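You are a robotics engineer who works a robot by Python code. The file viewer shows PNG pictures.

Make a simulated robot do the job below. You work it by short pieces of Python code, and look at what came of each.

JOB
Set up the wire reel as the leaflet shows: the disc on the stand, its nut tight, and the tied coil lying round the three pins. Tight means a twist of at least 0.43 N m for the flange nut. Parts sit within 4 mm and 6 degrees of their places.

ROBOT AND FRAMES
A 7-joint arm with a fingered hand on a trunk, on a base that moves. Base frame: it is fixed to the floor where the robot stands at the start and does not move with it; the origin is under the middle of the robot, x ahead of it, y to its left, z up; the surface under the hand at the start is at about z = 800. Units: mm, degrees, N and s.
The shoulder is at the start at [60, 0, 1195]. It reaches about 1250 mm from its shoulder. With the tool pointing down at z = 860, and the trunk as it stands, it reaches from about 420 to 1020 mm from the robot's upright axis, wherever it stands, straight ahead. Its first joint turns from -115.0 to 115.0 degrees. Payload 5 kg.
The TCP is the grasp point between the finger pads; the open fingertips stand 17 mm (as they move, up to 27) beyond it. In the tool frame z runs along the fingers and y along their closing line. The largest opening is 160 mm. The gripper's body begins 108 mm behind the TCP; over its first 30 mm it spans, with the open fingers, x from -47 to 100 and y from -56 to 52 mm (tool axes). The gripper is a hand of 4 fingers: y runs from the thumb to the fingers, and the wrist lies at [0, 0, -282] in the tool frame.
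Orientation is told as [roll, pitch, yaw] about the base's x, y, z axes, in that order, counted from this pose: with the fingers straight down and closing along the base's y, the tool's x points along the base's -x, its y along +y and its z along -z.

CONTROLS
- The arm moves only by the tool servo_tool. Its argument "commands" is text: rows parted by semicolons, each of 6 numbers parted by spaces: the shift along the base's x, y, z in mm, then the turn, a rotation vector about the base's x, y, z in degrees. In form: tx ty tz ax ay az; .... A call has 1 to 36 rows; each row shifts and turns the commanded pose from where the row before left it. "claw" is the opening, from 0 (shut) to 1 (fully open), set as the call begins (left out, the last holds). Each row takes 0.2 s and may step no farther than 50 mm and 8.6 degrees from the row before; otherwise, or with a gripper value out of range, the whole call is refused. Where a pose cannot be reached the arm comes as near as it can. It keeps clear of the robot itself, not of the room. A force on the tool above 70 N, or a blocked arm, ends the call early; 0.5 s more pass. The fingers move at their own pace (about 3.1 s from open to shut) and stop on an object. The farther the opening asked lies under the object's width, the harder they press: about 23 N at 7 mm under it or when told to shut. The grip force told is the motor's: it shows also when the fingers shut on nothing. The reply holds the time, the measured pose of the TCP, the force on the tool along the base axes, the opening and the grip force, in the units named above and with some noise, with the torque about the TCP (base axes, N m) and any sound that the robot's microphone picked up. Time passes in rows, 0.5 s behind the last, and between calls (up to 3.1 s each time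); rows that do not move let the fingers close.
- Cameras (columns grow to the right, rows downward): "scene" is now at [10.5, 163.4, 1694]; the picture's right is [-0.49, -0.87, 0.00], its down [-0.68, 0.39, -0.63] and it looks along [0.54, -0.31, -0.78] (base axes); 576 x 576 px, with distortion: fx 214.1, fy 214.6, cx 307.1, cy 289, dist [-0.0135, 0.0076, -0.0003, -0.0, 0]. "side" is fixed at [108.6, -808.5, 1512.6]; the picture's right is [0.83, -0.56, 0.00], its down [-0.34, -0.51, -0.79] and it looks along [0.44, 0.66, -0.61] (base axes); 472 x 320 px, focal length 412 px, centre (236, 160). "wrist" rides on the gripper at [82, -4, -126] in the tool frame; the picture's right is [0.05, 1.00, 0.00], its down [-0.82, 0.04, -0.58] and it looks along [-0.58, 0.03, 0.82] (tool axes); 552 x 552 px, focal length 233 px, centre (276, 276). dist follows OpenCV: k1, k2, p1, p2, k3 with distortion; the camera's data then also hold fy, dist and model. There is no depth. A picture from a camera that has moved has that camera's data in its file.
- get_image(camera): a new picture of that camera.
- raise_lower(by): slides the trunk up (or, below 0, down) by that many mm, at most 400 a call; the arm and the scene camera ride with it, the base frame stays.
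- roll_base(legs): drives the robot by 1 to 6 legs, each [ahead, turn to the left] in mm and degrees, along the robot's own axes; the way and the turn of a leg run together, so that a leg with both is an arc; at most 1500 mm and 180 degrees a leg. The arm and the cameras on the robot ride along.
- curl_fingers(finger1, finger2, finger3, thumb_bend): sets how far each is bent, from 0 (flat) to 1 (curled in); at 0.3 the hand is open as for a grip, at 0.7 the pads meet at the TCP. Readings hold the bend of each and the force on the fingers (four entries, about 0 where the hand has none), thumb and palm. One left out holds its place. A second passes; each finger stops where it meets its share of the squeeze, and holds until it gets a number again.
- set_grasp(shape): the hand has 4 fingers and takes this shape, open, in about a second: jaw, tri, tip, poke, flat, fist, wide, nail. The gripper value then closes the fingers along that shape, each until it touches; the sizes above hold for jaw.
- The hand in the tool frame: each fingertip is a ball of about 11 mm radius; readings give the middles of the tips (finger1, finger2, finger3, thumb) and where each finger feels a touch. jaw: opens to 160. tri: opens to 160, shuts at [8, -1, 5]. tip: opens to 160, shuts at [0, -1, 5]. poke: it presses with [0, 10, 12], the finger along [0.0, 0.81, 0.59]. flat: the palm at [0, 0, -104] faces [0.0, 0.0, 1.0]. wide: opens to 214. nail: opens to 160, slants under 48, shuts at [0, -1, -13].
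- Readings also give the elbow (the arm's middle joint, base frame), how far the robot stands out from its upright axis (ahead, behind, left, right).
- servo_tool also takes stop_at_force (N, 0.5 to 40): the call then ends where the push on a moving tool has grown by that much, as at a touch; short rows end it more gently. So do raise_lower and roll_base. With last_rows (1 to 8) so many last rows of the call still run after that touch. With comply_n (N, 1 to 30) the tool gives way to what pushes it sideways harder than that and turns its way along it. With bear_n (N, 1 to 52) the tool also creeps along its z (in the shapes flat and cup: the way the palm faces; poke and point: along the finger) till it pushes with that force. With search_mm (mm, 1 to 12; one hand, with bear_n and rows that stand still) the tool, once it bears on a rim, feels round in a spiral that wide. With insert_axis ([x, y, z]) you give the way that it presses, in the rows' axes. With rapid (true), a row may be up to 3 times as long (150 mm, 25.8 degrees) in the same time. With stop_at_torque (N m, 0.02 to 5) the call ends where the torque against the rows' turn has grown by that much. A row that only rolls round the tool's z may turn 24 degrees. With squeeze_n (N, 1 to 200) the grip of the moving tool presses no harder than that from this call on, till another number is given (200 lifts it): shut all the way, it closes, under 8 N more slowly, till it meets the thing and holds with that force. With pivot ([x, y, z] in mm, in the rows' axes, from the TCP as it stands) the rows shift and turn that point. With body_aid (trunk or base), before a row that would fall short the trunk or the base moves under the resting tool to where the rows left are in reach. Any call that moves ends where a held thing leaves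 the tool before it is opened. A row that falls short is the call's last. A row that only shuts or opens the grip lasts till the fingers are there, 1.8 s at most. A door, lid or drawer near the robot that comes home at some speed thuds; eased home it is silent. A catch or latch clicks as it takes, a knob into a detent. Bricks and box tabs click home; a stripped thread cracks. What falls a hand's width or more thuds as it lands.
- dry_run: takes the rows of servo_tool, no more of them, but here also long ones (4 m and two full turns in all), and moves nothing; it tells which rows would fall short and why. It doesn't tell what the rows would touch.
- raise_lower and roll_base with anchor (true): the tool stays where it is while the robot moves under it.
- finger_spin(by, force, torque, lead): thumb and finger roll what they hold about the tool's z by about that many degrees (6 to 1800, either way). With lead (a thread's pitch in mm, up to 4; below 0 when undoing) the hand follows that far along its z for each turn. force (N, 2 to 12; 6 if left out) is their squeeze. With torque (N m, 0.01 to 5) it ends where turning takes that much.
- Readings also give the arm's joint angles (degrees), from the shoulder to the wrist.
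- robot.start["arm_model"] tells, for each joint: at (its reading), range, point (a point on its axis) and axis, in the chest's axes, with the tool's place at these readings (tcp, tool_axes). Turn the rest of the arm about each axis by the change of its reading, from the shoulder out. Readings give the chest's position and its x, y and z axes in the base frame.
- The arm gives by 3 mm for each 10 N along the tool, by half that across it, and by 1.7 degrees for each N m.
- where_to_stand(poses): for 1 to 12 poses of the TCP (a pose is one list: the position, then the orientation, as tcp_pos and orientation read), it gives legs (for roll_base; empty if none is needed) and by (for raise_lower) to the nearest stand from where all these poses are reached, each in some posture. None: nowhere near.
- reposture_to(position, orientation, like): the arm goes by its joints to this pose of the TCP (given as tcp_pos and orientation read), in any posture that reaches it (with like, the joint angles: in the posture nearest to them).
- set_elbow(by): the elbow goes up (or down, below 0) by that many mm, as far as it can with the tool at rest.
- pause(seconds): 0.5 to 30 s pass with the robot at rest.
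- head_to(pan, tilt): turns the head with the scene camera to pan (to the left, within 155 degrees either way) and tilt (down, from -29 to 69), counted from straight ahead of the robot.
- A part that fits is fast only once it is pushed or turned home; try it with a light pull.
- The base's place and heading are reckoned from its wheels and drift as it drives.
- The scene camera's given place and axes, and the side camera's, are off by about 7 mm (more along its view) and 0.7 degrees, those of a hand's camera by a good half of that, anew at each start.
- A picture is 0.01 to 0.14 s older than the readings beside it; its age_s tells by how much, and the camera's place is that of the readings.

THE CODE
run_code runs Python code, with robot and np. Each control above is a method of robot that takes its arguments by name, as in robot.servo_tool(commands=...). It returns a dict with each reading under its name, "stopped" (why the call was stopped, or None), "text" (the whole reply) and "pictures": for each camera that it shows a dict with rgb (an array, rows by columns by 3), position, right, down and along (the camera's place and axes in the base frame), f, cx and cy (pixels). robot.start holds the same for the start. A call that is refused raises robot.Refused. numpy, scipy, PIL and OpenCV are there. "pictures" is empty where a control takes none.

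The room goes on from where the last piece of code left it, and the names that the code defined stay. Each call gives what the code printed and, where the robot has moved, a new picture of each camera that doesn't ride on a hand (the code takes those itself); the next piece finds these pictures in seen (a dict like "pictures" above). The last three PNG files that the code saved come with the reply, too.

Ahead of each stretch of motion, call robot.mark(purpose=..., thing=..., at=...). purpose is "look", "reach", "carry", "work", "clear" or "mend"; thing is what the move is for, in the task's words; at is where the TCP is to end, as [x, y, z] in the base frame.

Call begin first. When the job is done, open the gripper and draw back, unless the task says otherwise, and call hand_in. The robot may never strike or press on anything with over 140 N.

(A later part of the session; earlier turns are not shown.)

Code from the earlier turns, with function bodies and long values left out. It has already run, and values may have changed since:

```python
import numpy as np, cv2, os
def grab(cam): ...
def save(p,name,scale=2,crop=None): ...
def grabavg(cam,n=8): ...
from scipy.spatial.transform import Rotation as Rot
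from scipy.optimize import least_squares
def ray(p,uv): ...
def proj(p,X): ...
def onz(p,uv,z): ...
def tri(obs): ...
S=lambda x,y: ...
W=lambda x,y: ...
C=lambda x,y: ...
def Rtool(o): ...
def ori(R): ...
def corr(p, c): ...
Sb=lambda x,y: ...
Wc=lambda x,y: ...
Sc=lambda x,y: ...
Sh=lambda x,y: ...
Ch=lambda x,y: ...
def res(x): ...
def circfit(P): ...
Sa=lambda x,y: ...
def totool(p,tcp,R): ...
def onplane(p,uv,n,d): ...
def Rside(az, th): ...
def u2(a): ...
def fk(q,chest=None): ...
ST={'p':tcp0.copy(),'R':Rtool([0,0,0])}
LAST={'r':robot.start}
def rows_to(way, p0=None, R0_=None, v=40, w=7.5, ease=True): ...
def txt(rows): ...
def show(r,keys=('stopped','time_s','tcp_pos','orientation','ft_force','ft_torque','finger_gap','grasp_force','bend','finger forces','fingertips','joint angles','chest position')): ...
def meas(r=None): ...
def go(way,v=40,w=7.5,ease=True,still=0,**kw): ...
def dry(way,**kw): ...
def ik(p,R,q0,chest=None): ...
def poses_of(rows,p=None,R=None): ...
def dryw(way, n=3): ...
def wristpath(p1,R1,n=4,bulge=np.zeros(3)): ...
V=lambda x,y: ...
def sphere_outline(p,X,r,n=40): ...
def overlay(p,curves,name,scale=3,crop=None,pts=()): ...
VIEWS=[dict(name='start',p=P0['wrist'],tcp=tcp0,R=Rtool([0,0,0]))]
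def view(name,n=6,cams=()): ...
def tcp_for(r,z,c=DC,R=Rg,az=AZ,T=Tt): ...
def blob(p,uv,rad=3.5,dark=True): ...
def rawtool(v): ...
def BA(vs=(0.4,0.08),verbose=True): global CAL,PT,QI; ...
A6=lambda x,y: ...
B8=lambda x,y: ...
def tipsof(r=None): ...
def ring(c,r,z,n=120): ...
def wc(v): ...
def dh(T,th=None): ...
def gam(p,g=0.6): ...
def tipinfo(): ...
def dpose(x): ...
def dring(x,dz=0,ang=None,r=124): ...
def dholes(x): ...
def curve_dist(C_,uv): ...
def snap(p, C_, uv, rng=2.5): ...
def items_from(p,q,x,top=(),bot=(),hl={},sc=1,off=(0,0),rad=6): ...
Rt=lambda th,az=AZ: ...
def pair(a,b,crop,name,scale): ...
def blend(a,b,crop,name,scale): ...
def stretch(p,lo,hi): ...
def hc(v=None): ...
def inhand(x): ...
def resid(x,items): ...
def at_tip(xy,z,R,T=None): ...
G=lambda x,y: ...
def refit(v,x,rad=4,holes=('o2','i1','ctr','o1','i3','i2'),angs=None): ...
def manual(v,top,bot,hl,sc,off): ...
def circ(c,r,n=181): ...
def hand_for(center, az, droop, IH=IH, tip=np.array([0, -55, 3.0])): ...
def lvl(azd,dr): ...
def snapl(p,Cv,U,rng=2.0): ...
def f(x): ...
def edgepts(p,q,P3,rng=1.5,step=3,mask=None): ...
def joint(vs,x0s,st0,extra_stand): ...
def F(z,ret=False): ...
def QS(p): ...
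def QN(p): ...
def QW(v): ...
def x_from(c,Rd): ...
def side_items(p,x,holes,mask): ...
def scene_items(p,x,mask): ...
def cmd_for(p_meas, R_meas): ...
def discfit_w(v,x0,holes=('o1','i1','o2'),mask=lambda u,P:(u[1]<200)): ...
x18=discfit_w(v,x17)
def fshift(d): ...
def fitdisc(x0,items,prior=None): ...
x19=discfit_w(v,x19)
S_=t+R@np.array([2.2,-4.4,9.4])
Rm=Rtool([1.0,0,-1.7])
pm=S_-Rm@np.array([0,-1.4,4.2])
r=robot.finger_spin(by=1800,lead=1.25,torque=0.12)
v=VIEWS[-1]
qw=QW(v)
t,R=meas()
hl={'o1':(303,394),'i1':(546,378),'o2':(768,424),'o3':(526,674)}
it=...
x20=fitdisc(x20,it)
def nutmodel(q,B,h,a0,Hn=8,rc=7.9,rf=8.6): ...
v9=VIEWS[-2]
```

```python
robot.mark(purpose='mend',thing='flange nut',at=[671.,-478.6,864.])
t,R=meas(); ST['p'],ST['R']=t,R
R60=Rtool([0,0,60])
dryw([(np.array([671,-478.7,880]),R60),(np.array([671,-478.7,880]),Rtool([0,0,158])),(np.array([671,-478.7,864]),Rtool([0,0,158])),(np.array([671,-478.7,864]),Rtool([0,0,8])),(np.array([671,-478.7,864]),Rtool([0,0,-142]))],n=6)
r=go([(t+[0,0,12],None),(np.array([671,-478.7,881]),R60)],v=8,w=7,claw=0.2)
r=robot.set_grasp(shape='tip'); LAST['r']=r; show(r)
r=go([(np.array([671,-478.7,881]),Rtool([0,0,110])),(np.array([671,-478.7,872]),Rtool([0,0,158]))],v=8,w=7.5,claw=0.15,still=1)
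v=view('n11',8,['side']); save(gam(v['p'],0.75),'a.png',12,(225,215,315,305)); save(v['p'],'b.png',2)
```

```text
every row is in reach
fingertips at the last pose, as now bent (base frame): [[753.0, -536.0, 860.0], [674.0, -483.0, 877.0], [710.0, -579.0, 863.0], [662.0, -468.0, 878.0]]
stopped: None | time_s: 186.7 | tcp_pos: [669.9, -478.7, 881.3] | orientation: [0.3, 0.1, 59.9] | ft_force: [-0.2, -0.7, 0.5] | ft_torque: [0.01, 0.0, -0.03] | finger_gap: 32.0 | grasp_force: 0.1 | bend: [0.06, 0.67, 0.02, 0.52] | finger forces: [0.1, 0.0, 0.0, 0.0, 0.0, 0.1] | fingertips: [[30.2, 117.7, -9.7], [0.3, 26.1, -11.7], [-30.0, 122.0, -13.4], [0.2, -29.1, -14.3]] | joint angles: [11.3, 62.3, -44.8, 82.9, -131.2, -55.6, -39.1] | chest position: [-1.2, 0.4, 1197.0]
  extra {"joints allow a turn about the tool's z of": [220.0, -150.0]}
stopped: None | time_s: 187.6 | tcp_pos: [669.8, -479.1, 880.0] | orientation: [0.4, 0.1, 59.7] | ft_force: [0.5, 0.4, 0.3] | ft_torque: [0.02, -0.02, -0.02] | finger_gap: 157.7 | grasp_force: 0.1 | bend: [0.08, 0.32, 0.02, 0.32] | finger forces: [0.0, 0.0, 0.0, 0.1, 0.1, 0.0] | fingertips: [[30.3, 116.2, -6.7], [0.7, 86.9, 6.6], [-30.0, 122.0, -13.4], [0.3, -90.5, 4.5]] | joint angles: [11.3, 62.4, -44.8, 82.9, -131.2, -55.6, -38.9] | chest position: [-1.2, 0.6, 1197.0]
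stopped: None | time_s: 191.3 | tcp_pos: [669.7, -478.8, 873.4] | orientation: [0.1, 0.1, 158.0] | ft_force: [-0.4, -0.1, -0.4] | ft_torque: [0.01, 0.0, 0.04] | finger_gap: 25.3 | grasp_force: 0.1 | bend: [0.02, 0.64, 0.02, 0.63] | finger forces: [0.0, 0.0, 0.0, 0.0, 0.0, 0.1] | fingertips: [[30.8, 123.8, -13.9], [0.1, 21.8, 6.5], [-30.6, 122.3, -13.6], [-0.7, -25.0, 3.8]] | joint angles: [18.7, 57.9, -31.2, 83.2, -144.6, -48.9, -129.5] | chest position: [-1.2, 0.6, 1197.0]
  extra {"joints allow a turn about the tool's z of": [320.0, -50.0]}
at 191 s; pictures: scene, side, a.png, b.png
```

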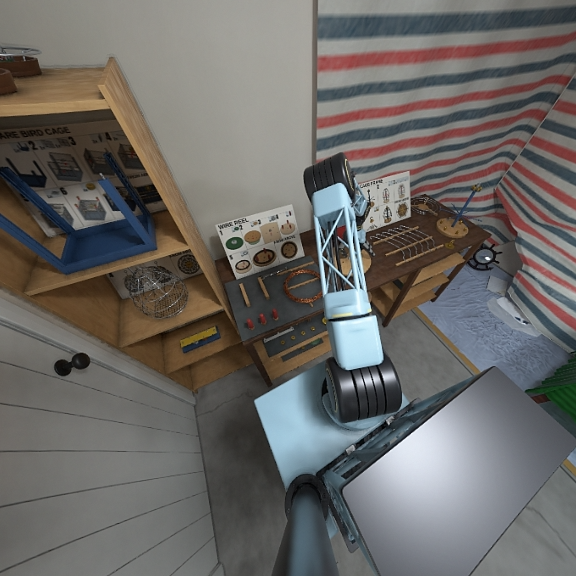

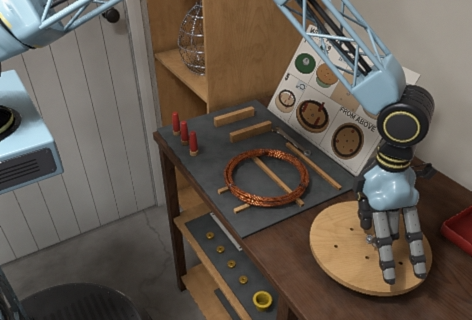

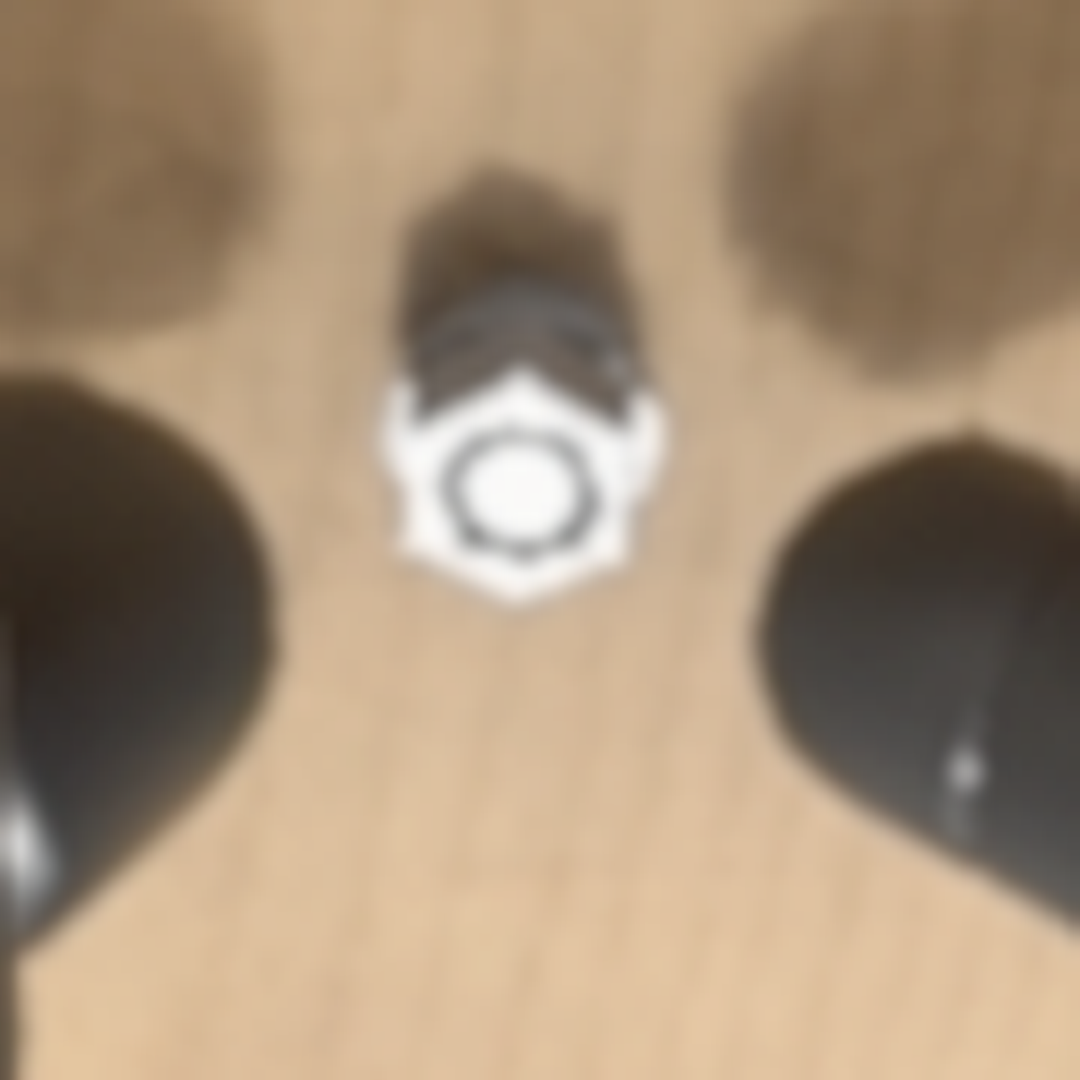

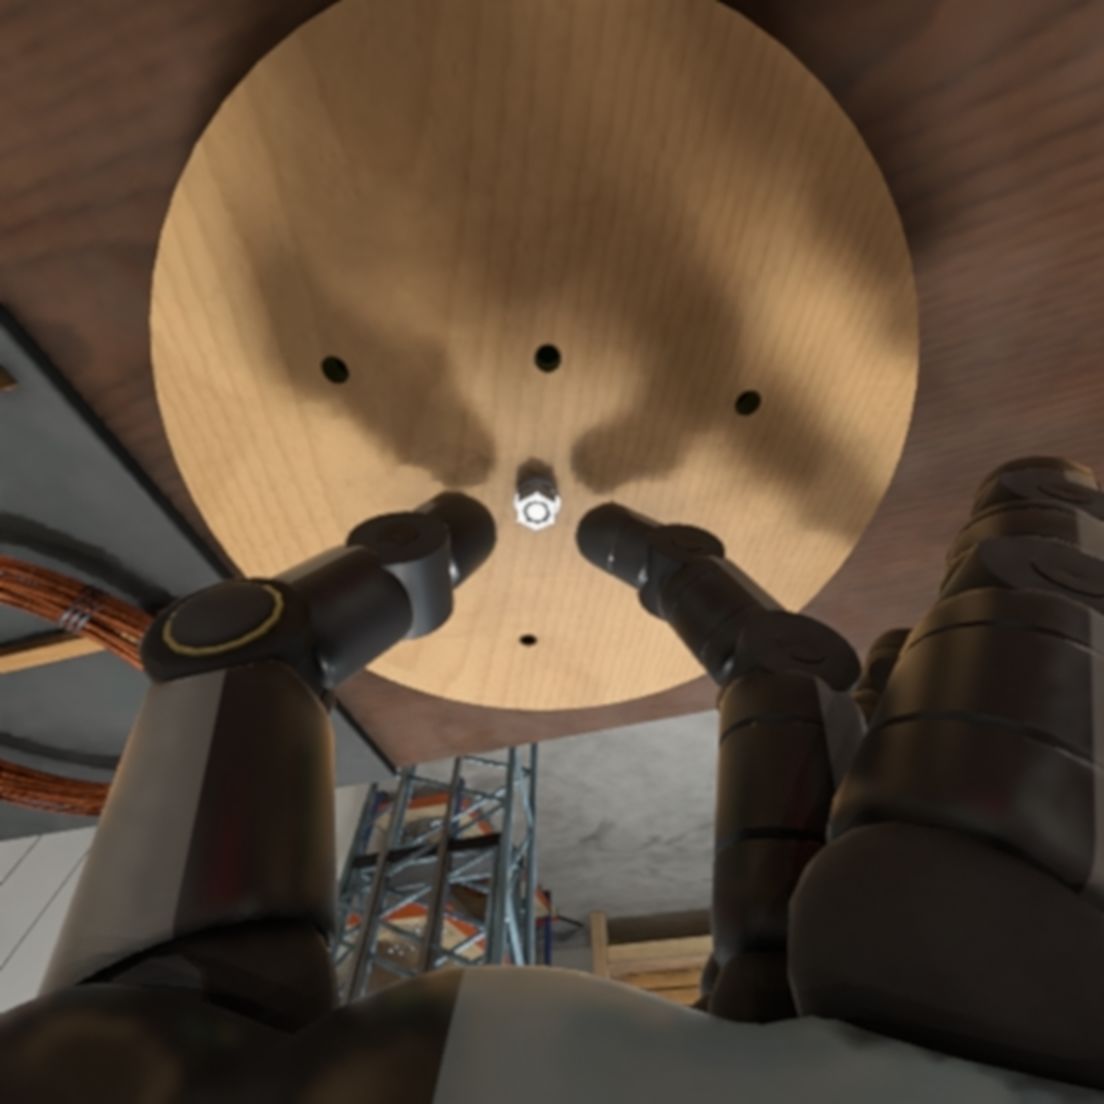

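```python
def discfit_auto(v,x0,n=2,ymax=195):
    # uses the holes that are in clear view, and the rim
    qw=QW(v); p=v['p']; x=np.array(x0,float)
    for i in range(n):
        H=dholes(x); it=[]
        for k in('o1','o2','o3','i1','i2','i3'):
            u=proj(qw,H[k])
            if 30<u[0]<420 and 20<u[1]<235 : it.append((qw,k,blob(p,u,9.5),0.4))
        it+=[(qw,'top',u,0.5) for u in edgepts(p,qw,dring(x),3,3,lambda u,P:(u[1]<ymax or (u[0]<125 and u[1]<270) or (u[1]>345 and 205<u[0]<325)))]
        x=fitdisc(x,it)
    return x
v=VIEWS[-1]; t,R=meas(); qw=QW(v)
x21=discfit_auto(v,x20); print('stud in tool',R.T@(x21[:3]-t), 'ST',ST['p'])
un=np.array((521,490))/12+(225,215)
for h in (11,12,13): print(h,R.T@(onz(qw,un,x21[2]+h)-t))
overlay(gam(v['p'],0.75),nutmodel(qw,x21[:3],4,38),'a.png',20,(245,228,295,275))
```

```text
disc [ 671.   -479.01  843.86   -0.21    0.13   38.37] rms 0.65 sd [0.13 0.18 0.11 0.16 0.11 0.17]
disc [ 670.97 -479.01  843.86   -0.19    0.14   38.37] rms 0.62 sd [0.13 0.18 0.11 0.15 0.11 0.17]
stud in tool [ 1.21 -0.33 29.54] ST [ 671.  -478.7  872. ]
11 [ 0.1  -0.69 18.54]
12 [ 0.69 -0.69 17.54]
13 [ 1.27 -0.69 16.54]
at 191 s; pictures: a.png
```

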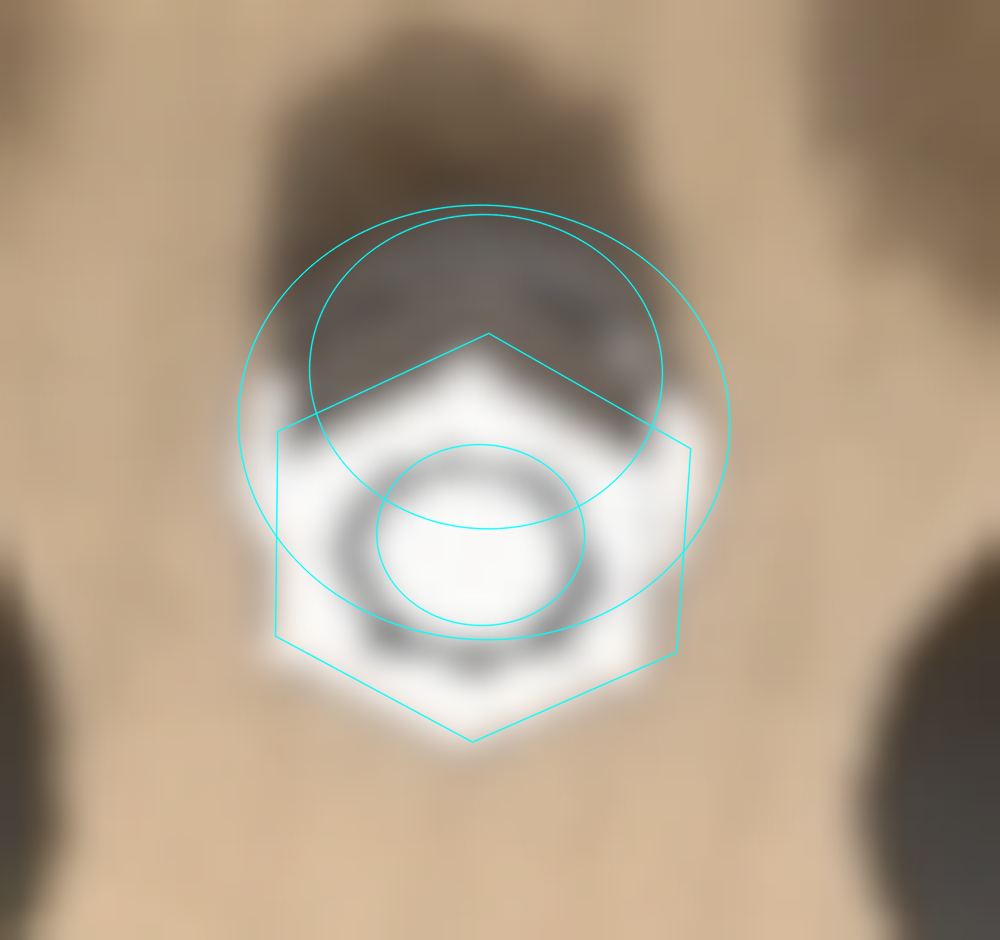

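```python
robot.mark(purpose='work',thing='flange nut',at=[671.,-478.7,863.])
r=go([(ST['p']+[-0.2,0.3,-9],None)],v=3,ease=False)
STROKE=np.array([12,20]+[23.6]*10+[20,12.])
def turn(angs,pre=1,**kw):
    rows=np.r_[np.zeros((pre,6)),np.c_[np.zeros((len(angs),5)),angs]]
    r=robot.servo_tool(commands=txt(rows),**kw); LAST['r']=r
    if r['stopped']: ST['p'],ST['R']=meas(r)
    else: ST['R']=Rot.from_rotvec([0,0,np.radians(np.sum(angs))]).as_matrix()@ST['R']
    show(r,keys=('stopped','time_s','tcp_pos','orientation','ft_force','ft_torque','finger_gap','grasp_force','finger forces','fingertips','joint angles')); return r
r=turn(-STROKE,claw=0,squeeze_n=8,stop_at_torque=0.12)
v=view('n12',6); save(gam(v['p'],0.75),'a.png',12,(225,215,315,305))
```

```text
stopped: None | time_s: 192.6 | tcp_pos: [670.3, -479.3, 862.7] | orientation: [0.1, 0.1, 157.9] | ft_force: [0.0, -0.3, -0.1] | ft_torque: [-0.01, -0.01, -0.01] | finger_gap: 25.1 | grasp_force: 0.0 | bend: [0.01, 0.64, 0.02, 0.63] | finger forces: [0.0, 0.0, 0.0, 0.0, 0.0, 0.1] | fingertips: [[29.3, 125.4, -14.9], [0.1, 21.8, 6.5], [-30.3, 124.4, -15.4], [-0.7, -25.0, 3.8]] | joint angles: [18.9, 58.6, -30.9, 83.0, -144.3, -48.3, -129.6] | chest position: [-1.2, 0.6, 1197.0]
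  extra {"joints allow a turn about the tool's z of": [320.0, -50.0]}
stopped: None | time_s: 197.3 | tcp_pos: [669.7, -478.3, 866.1] | orientation: [0.4, 0.0, -142.3] | ft_force: [3.7, -3.1, 6.6] | ft_torque: [-0.09, -0.05, 0.01] | finger_gap: 9.1 | grasp_force: 5.3 | finger forces: [0.0, 7.6, 0.1, 0.0, 0.7, 0.0] | fingertips: [[29.9, 109.1, -2.8], [0.5, 11.0, 5.2], [-29.7, 107.5, -1.4], [0.1, -14.3, 3.3]] | joint angles: [-0.3, 82.8, -75.4, 83.3, -98.9, -76.1, 151.3]
  extra {'touch': [None, [1.0, 7.1, 12.1], None, [-1.6, -7.4, 12.4]], "joints allow a turn about the tool's z of": [20.0, -350.0]}
at 197 s; pictures: scene, side, a.png
```

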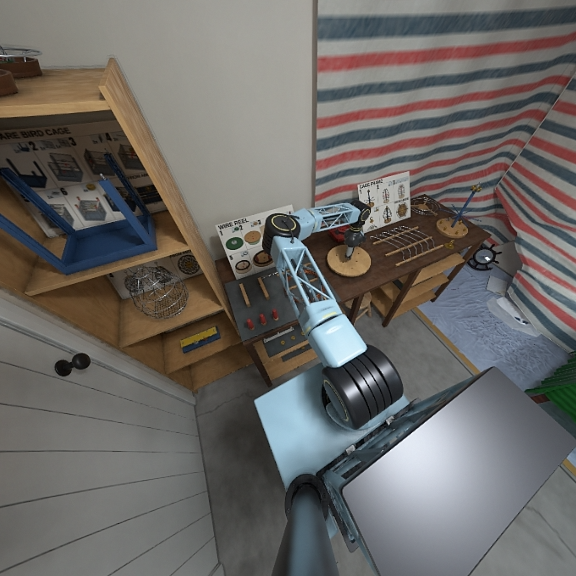

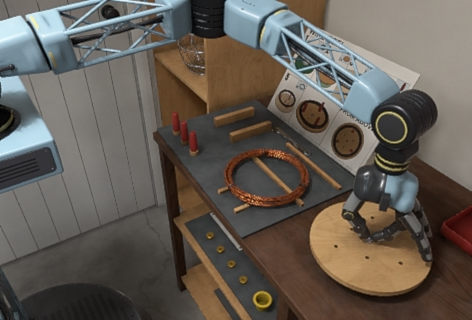

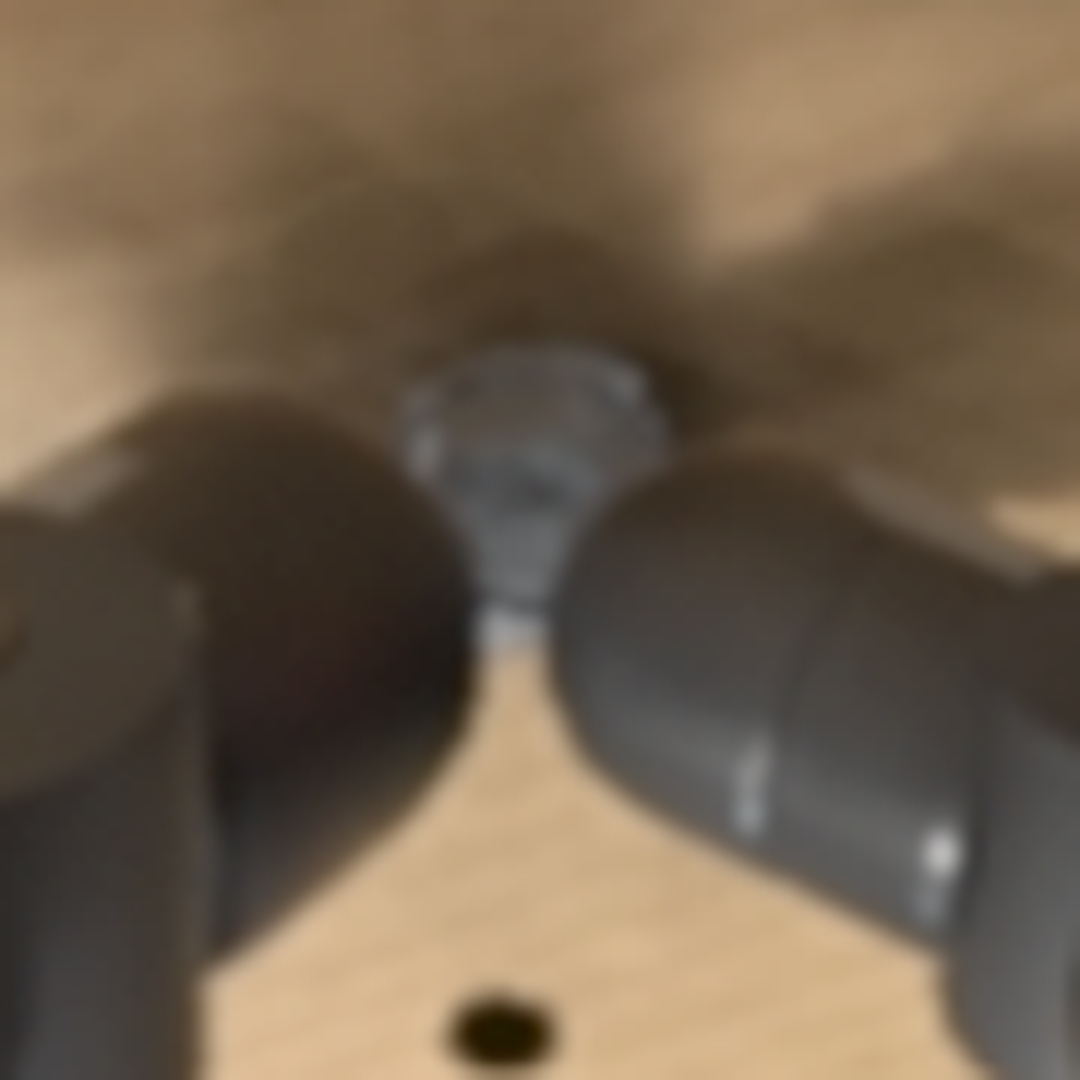

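```python
r=turn(np.array([12,20]+[23.2]*10+[16,10.]),claw=0.15)
v=view('n13',6); save(gam(v['p'],0.75),'a.png',12,(225,215,315,305))
t,R=meas(); x22=discfit_auto(v,x21); print('stud in tool',R.T@(x22[:3]-t), 'ST',ST['p'],ori(ST['R']))
```

```text
stopped: None | time_s: 202.8 | tcp_pos: [669.0, -477.9, 863.5] | orientation: [0.0, -0.1, 148.4] | ft_force: [0.1, 0.0, -0.6] | ft_torque: [0.03, 0.02, -0.01] | finger_gap: 24.3 | grasp_force: 0.0 | finger forces: [0.1, 0.1, 0.0, 0.0, 0.0, 0.1] | fingertips: [[30.3, 124.8, -15.1], [-0.4, 22.7, 6.0], [-30.4, 123.4, -13.1], [-1.0, -25.1, 4.0]] | joint angles: [11.5, 63.9, -44.6, 83.0, -129.3, -54.6, -128.6]
  extra {"joints allow a turn about the tool's z of": [310.0, -60.0]}
disc [ 670.71 -478.59  843.81   -0.19    0.32   38.32] rms 0.74 sd [0.13 0.17 0.11 0.14 0.11 0.16]
disc [ 670.69 -478.6   843.82   -0.19    0.31   38.32] rms 0.74 sd [0.13 0.17 0.11 0.14 0.1  0.16]
stud in tool [ 1.84 -0.29 19.68] ST [ 670.8 -478.4  863. ] [  0.   0. 148.]
at 203 s; pictures: scene, side, a.png
```

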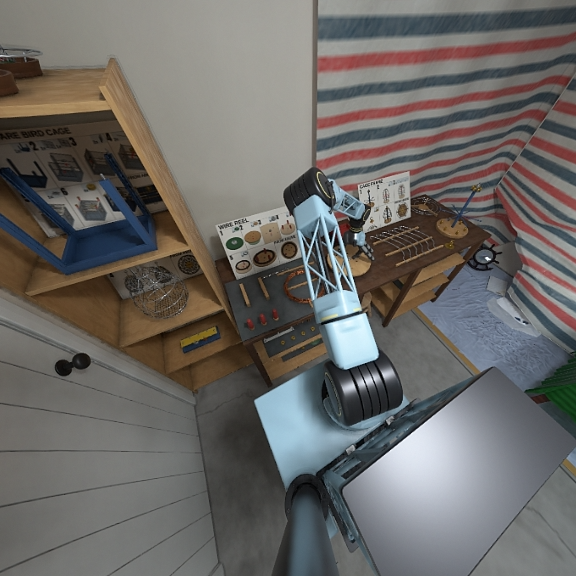

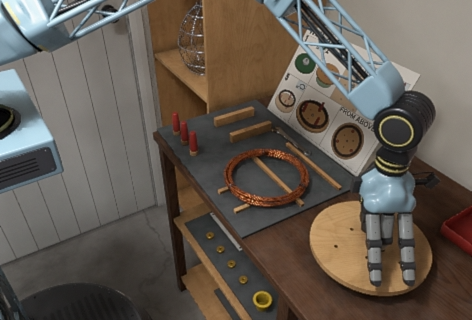

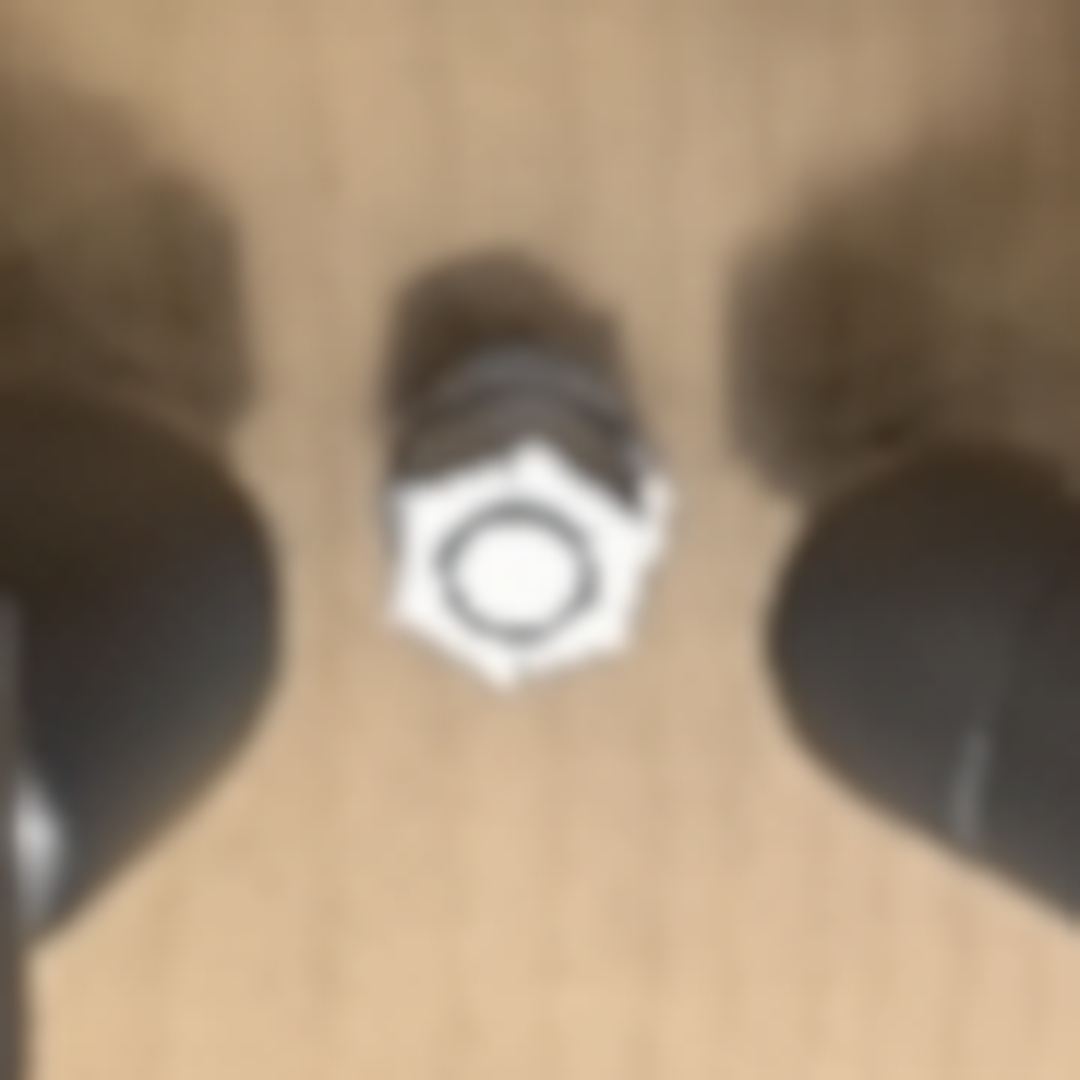

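```python
def nut_h(v,x,uv):
    qw=QW(v); d=ray(qw,uv); c=qw['position']; e=(x[:2]-c[:2]); s=(e@d[:2])/(d[:2]@d[:2]); P=c+s*d; return P[2]-x[2], P[:2]-x[:2]
print(nut_h(VIEWS[-2-1],x21,np.array((521,490))/12+(225,215)), nut_h(v,x22,np.array((518,574))/12+(225,215)))
t,R=meas()
r=go([(ST['p']+R[:,0]*0.9+[0,0,-1.5],None)],v=2,ease=False)
S240=np.array([8,14]+[19.6]*10+[14,8.])
r=turn(-S240,claw=0,squeeze_n=6,stop_at_torque=0.12,bear_n=2)
v=view('n14',6); save(gam(v['p'],0.75),'a.png',12,(225,215,315,305))
```

```text
(np.float64(12.938049858270006), array([0.14, 0.35])) (np.float64(12.853246348374455), array([0.2 , 0.32]))
stopped: None | time_s: 203.3 | tcp_pos: [670.8, -477.6, 861.0] | orientation: [-0.1, -0.1, 148.0] | ft_force: [1.1, -0.5, -0.9] | ft_torque: [0.0, 0.01, 0.03] | finger_gap: 24.3 | grasp_force: 0.0 | bend: [0.01, 0.64, 0.02, 0.64] | finger forces: [0.0, 0.0, 0.0, 0.0, 0.0, 0.0] | fingertips: [[30.3, 124.8, -15.1], [-0.4, 22.7, 6.0], [-30.4, 123.4, -13.1], [-1.0, -25.1, 4.0]] | joint angles: [11.5, 64.1, -44.6, 82.7, -129.2, -54.7, -128.2] | chest position: [1.2, -0.1, 1198.0]
  extra {"joints allow a turn about the tool's z of": [310.0, -60.0]}
stopped: None | time_s: 209.5 | tcp_pos: [670.1, -478.4, 860.3] | orientation: [0.1, 0.0, -92.1] | ft_force: [0.7, 0.9, 2.8] | ft_torque: [0.0, 0.02, -0.01] | finger_gap: 9.5 | grasp_force: 5.6 | finger forces: [0.0, 6.1, 0.1, 0.0, 5.8, 0.0] | fingertips: [[29.7, 102.1, 1.4], [-0.6, 14.4, 6.2], [-30.2, 100.9, 3.3], [0.2, -15.5, 3.6]] | joint angles: [1.1, 79.7, -70.4, 82.8, -103.3, -72.3, 102.1]
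  extra {'touch': [None, [-0.6, 6.0, 7.8], None, [0.3, -7.4, 8.5]], "joints allow a turn about the tool's z of": [70.0, -300.0]}
at 209 s; pictures: scene, side, a.png
```

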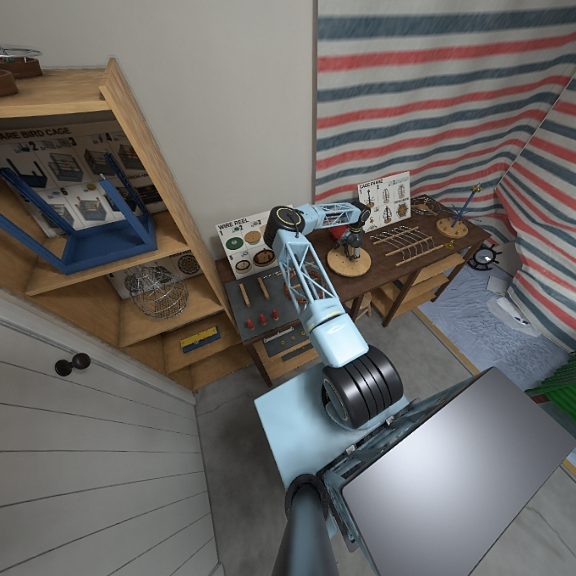

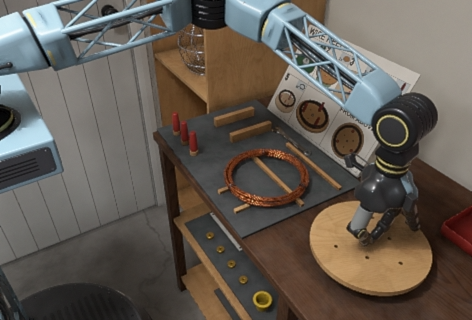

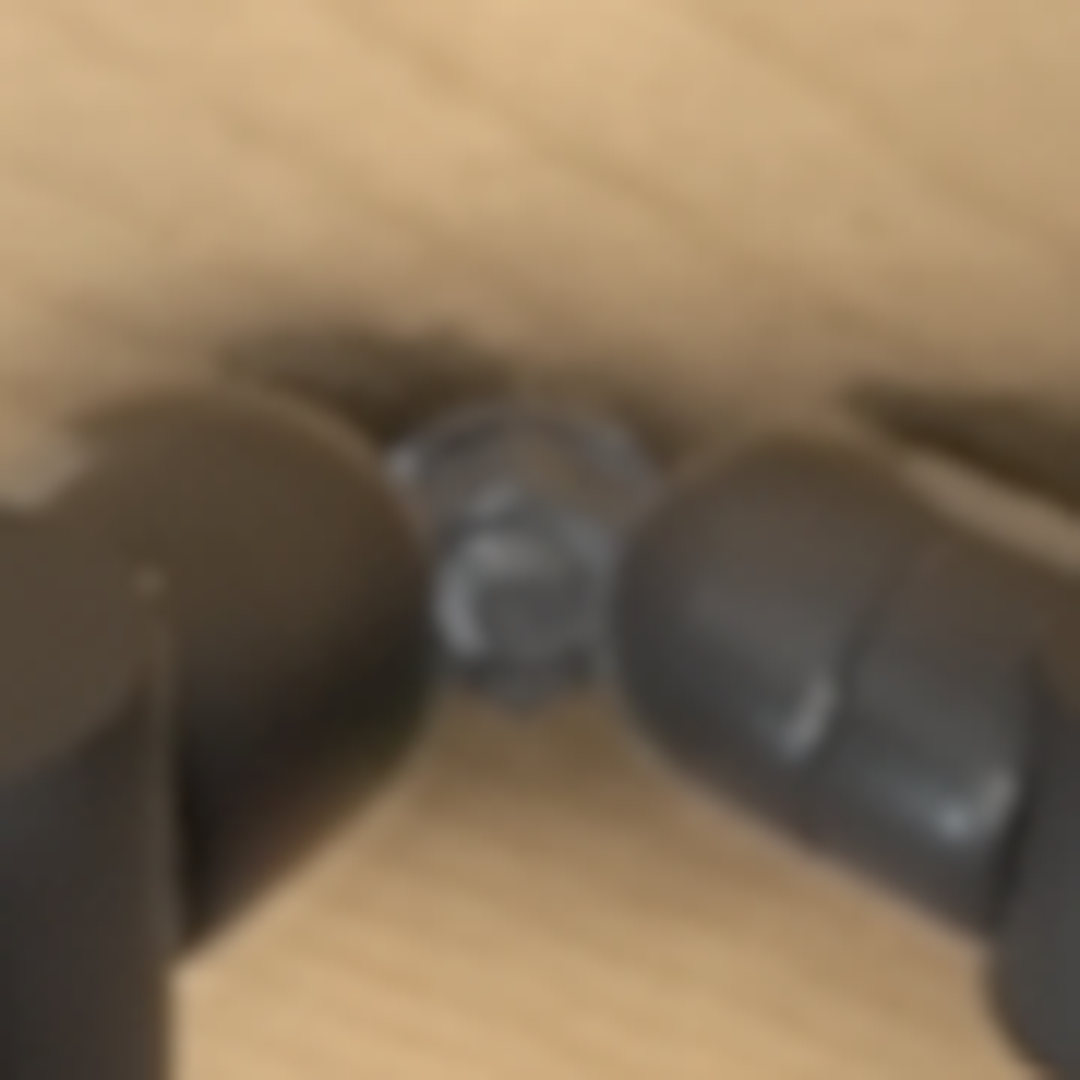

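```python
def back(total=240,claw=0.15,lift=1.0):
    n=int(np.ceil((total-16)/23)); a=np.r_[8,[(total-16)/n]*n,8]
    rows=np.r_[np.zeros((1,6)),np.c_[np.zeros((len(a),5)),a]]; rows[1,2]=lift; rows[-1,2]=-lift
    r=robot.servo_tool(commands=txt(rows),claw=claw); LAST['r']=r
    show(r,keys=('stopped','time_s','tcp_pos','orientation','ft_force','finger_gap','finger forces','joint angles')); return r
for k in range(2):
    r=back(240)
    if r['stopped']: break
    v=view('n15',4); save(gam(v['p'],0.75),f'a{k}.png',12,(225,215,315,305))
    r=turn(-S240,claw=0,squeeze_n=6,stop_at_torque=0.1,bear_n=2)
    if r['stopped']: break
v=view('n16',4); save(gam(v['p'],0.75),'b.png',12,(225,215,315,305))
```

```text
stopped: None | time_s: 213.8 | tcp_pos: [671.3, -479.2, 860.5] | orientation: [0.1, 0.1, 148.1] | ft_force: [0.0, 0.0, 2.6] | finger_gap: 23.6 | finger forces: [0.0, 0.0, 0.0, 0.1, 2.8, 0.0] | joint angles: [13.0, 62.7, -41.5, 82.9, -132.4, -52.5, -126.7]
  extra {'touch': [None, None, None, [-3.0, -28.0, 18.8]], "joints allow a turn about the tool's z of": [310.0, -60.0]}
stopped: None | time_s: 218.4 | tcp_pos: [671.3, -479.1, 860.2] | orientation: [0.1, -0.1, -92.2] | ft_force: [0.3, 1.5, 3.6] | ft_torque: [0.0, 0.05, 0.05] | finger_gap: 9.1 | grasp_force: 6.0 | finger forces: [0.0, 5.9, 0.1, 0.1, 5.9, 0.0] | fingertips: [[30.6, 94.7, 5.0], [-0.2, 13.5, 5.8], [-29.5, 96.1, 4.3], [-0.7, -16.6, 4.5]] | joint angles: [1.3, 79.0, -69.5, 82.9, -104.1, -71.3, 102.3]
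  extra {'touch': [None, [-0.4, 6.0, 8.1], None, [1.2, -9.8, 9.6]], "joints allow a turn about the tool's z of": [70.0, -300.0]}
stopped: None | time_s: 222.8 | tcp_pos: [669.8, -479.3, 860.6] | orientation: [0.0, 0.2, 148.0] | ft_force: [0.7, -0.4, 3.1] | finger_gap: 24.3 | finger forces: [0.0, 0.4, 0.1, 0.0, 2.7, 0.1] | joint angles: [14.4, 61.6, -39.0, 83.2, -134.7, -51.3, -125.5]
  extra {'touch': [None, [-4.5, 20.8, 19.5], None, [-3.1, -28.7, 19.3]], "joints allow a turn about the tool's z of": [310.0, -60.0]}
stopped: None | time_s: 227.5 | tcp_pos: [670.7, -478.1, 861.1] | orientation: [0.4, 0.0, -92.3] | ft_force: [3.5, 1.1, 0.9] | ft_torque: [0.03, -0.05, 0.04] | finger_gap: 8.1 | grasp_force: 4.5 | finger forces: [0.0, 4.8, 0.0, 0.0, 2.0, 0.0] | fingertips: [[30.3, 107.8, -3.1], [-0.5, 14.7, 6.1], [-30.0, 104.1, 0.1], [-0.3, -14.7, 3.3]] | joint angles: [1.4, 78.2, -68.8, 83.2, -104.6, -70.8, 102.2]
  extra {'touch': [None, [-1.2, 5.8, 10.3], None, [1.7, -7.8, 9.4]], "joints allow a turn about the tool's z of": [70.0, -300.0]}
at 227 s; pictures: scene, side, a0.png, a1.png, b.png
```

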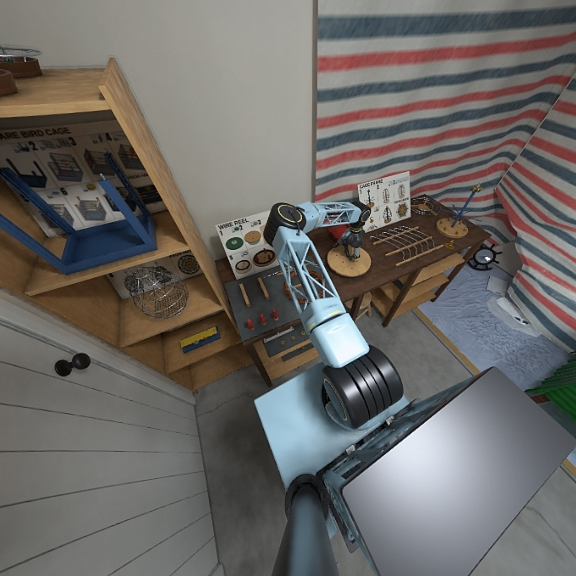

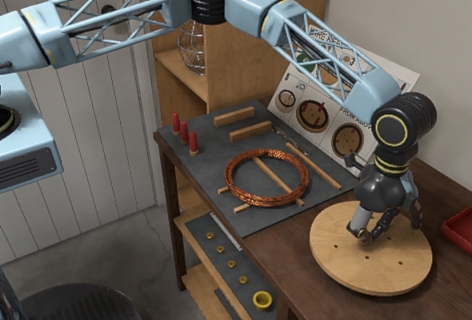

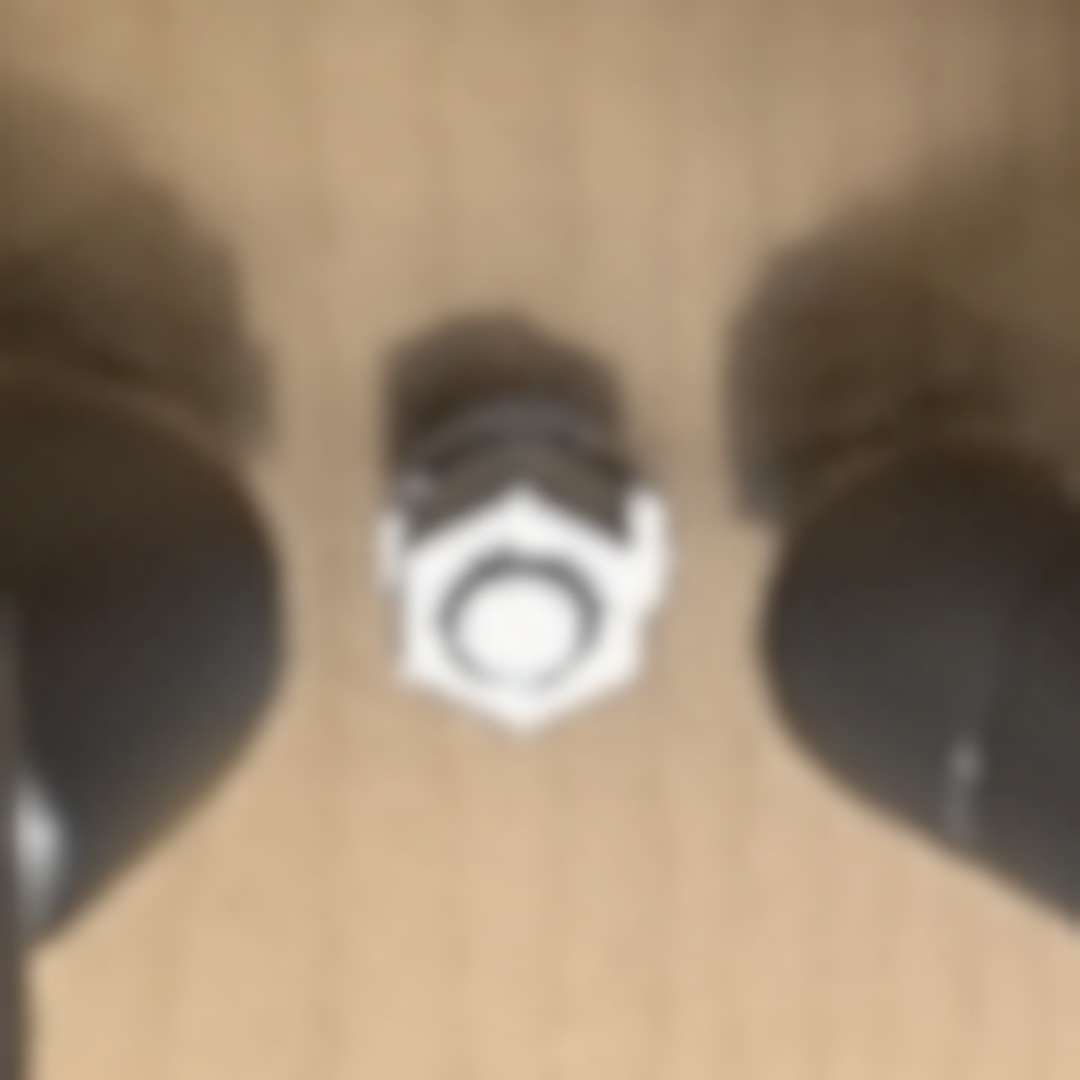

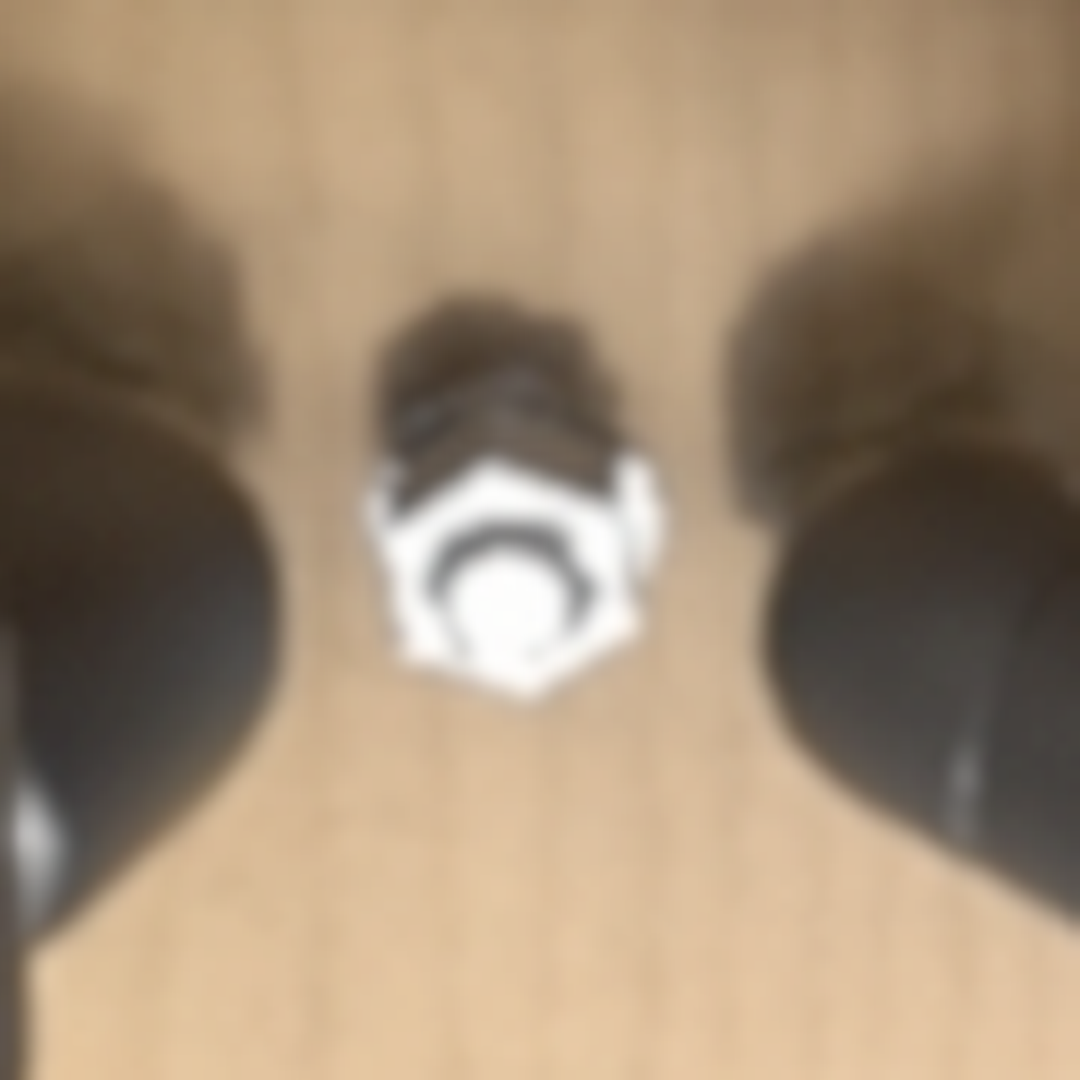

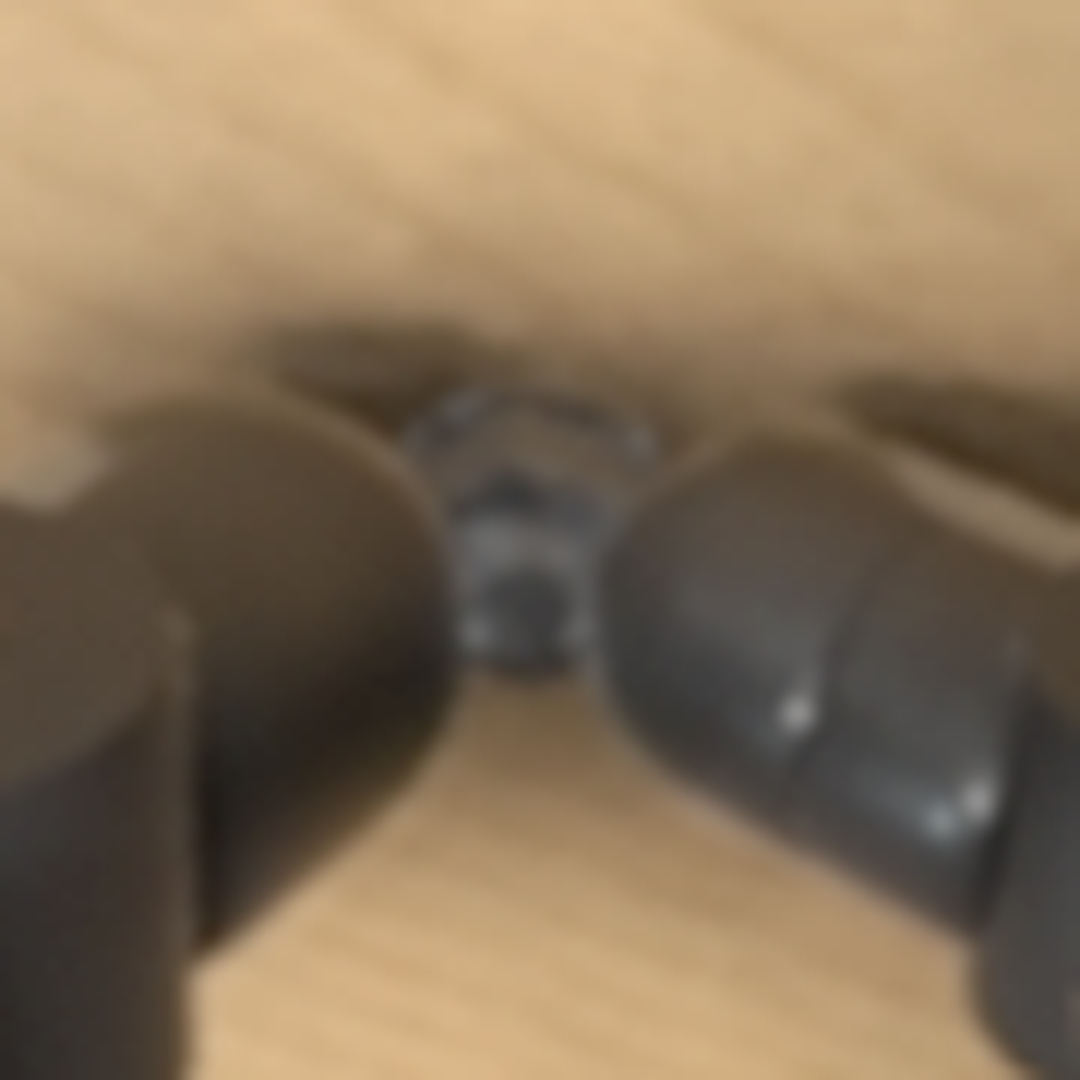

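```python
r=back(240,lift=1.5)
v=view('n17',4); save(gam(v['p'],0.75),'a.png',12,(225,215,315,305))
r=turn(-S240,claw=0,squeeze_n=9,stop_at_torque=0.1,bear_n=3.5)
v=view('n18',4); save(gam(v['p'],0.75),'b.png',12,(225,215,315,305))
```

```text
stopped: None | time_s: 232.0 | tcp_pos: [669.9, -477.5, 862.4] | orientation: [0.4, -0.1, 148.1] | ft_force: [0.2, 1.0, -0.1] | finger_gap: 23.2 | finger forces: [0.0, 0.1, 0.0, 0.0, 0.1, 0.1] | joint angles: [15.2, 60.9, -37.3, 82.9, -137.4, -50.9, -123.9]
  extra {"joints allow a turn about the tool's z of": [310.0, -60.0]}
stopped: None | time_s: 237.9 | tcp_pos: [670.2, -476.9, 866.5] | orientation: [0.0, 0.0, -92.0] | ft_force: [4.9, 1.3, 3.0] | ft_torque: [-0.02, -0.04, 0.0] | finger_gap: 0.6 | grasp_force: 9.0 | finger forces: [0.0, 0.0, 0.0, 0.1, 0.0, 0.1] | fingertips: [[29.7, 95.4, 5.0], [-0.2, 8.6, 5.0], [-30.2, 94.4, 4.9], [0.2, -6.9, 0.9]] | joint angles: [1.5, 77.7, -68.6, 82.9, -105.7, -70.9, 102.6]
  extra {"joints allow a turn about the tool's z of": [70.0, -300.0]}
at 238 s; pictures: scene, side, a.png, b.png
```

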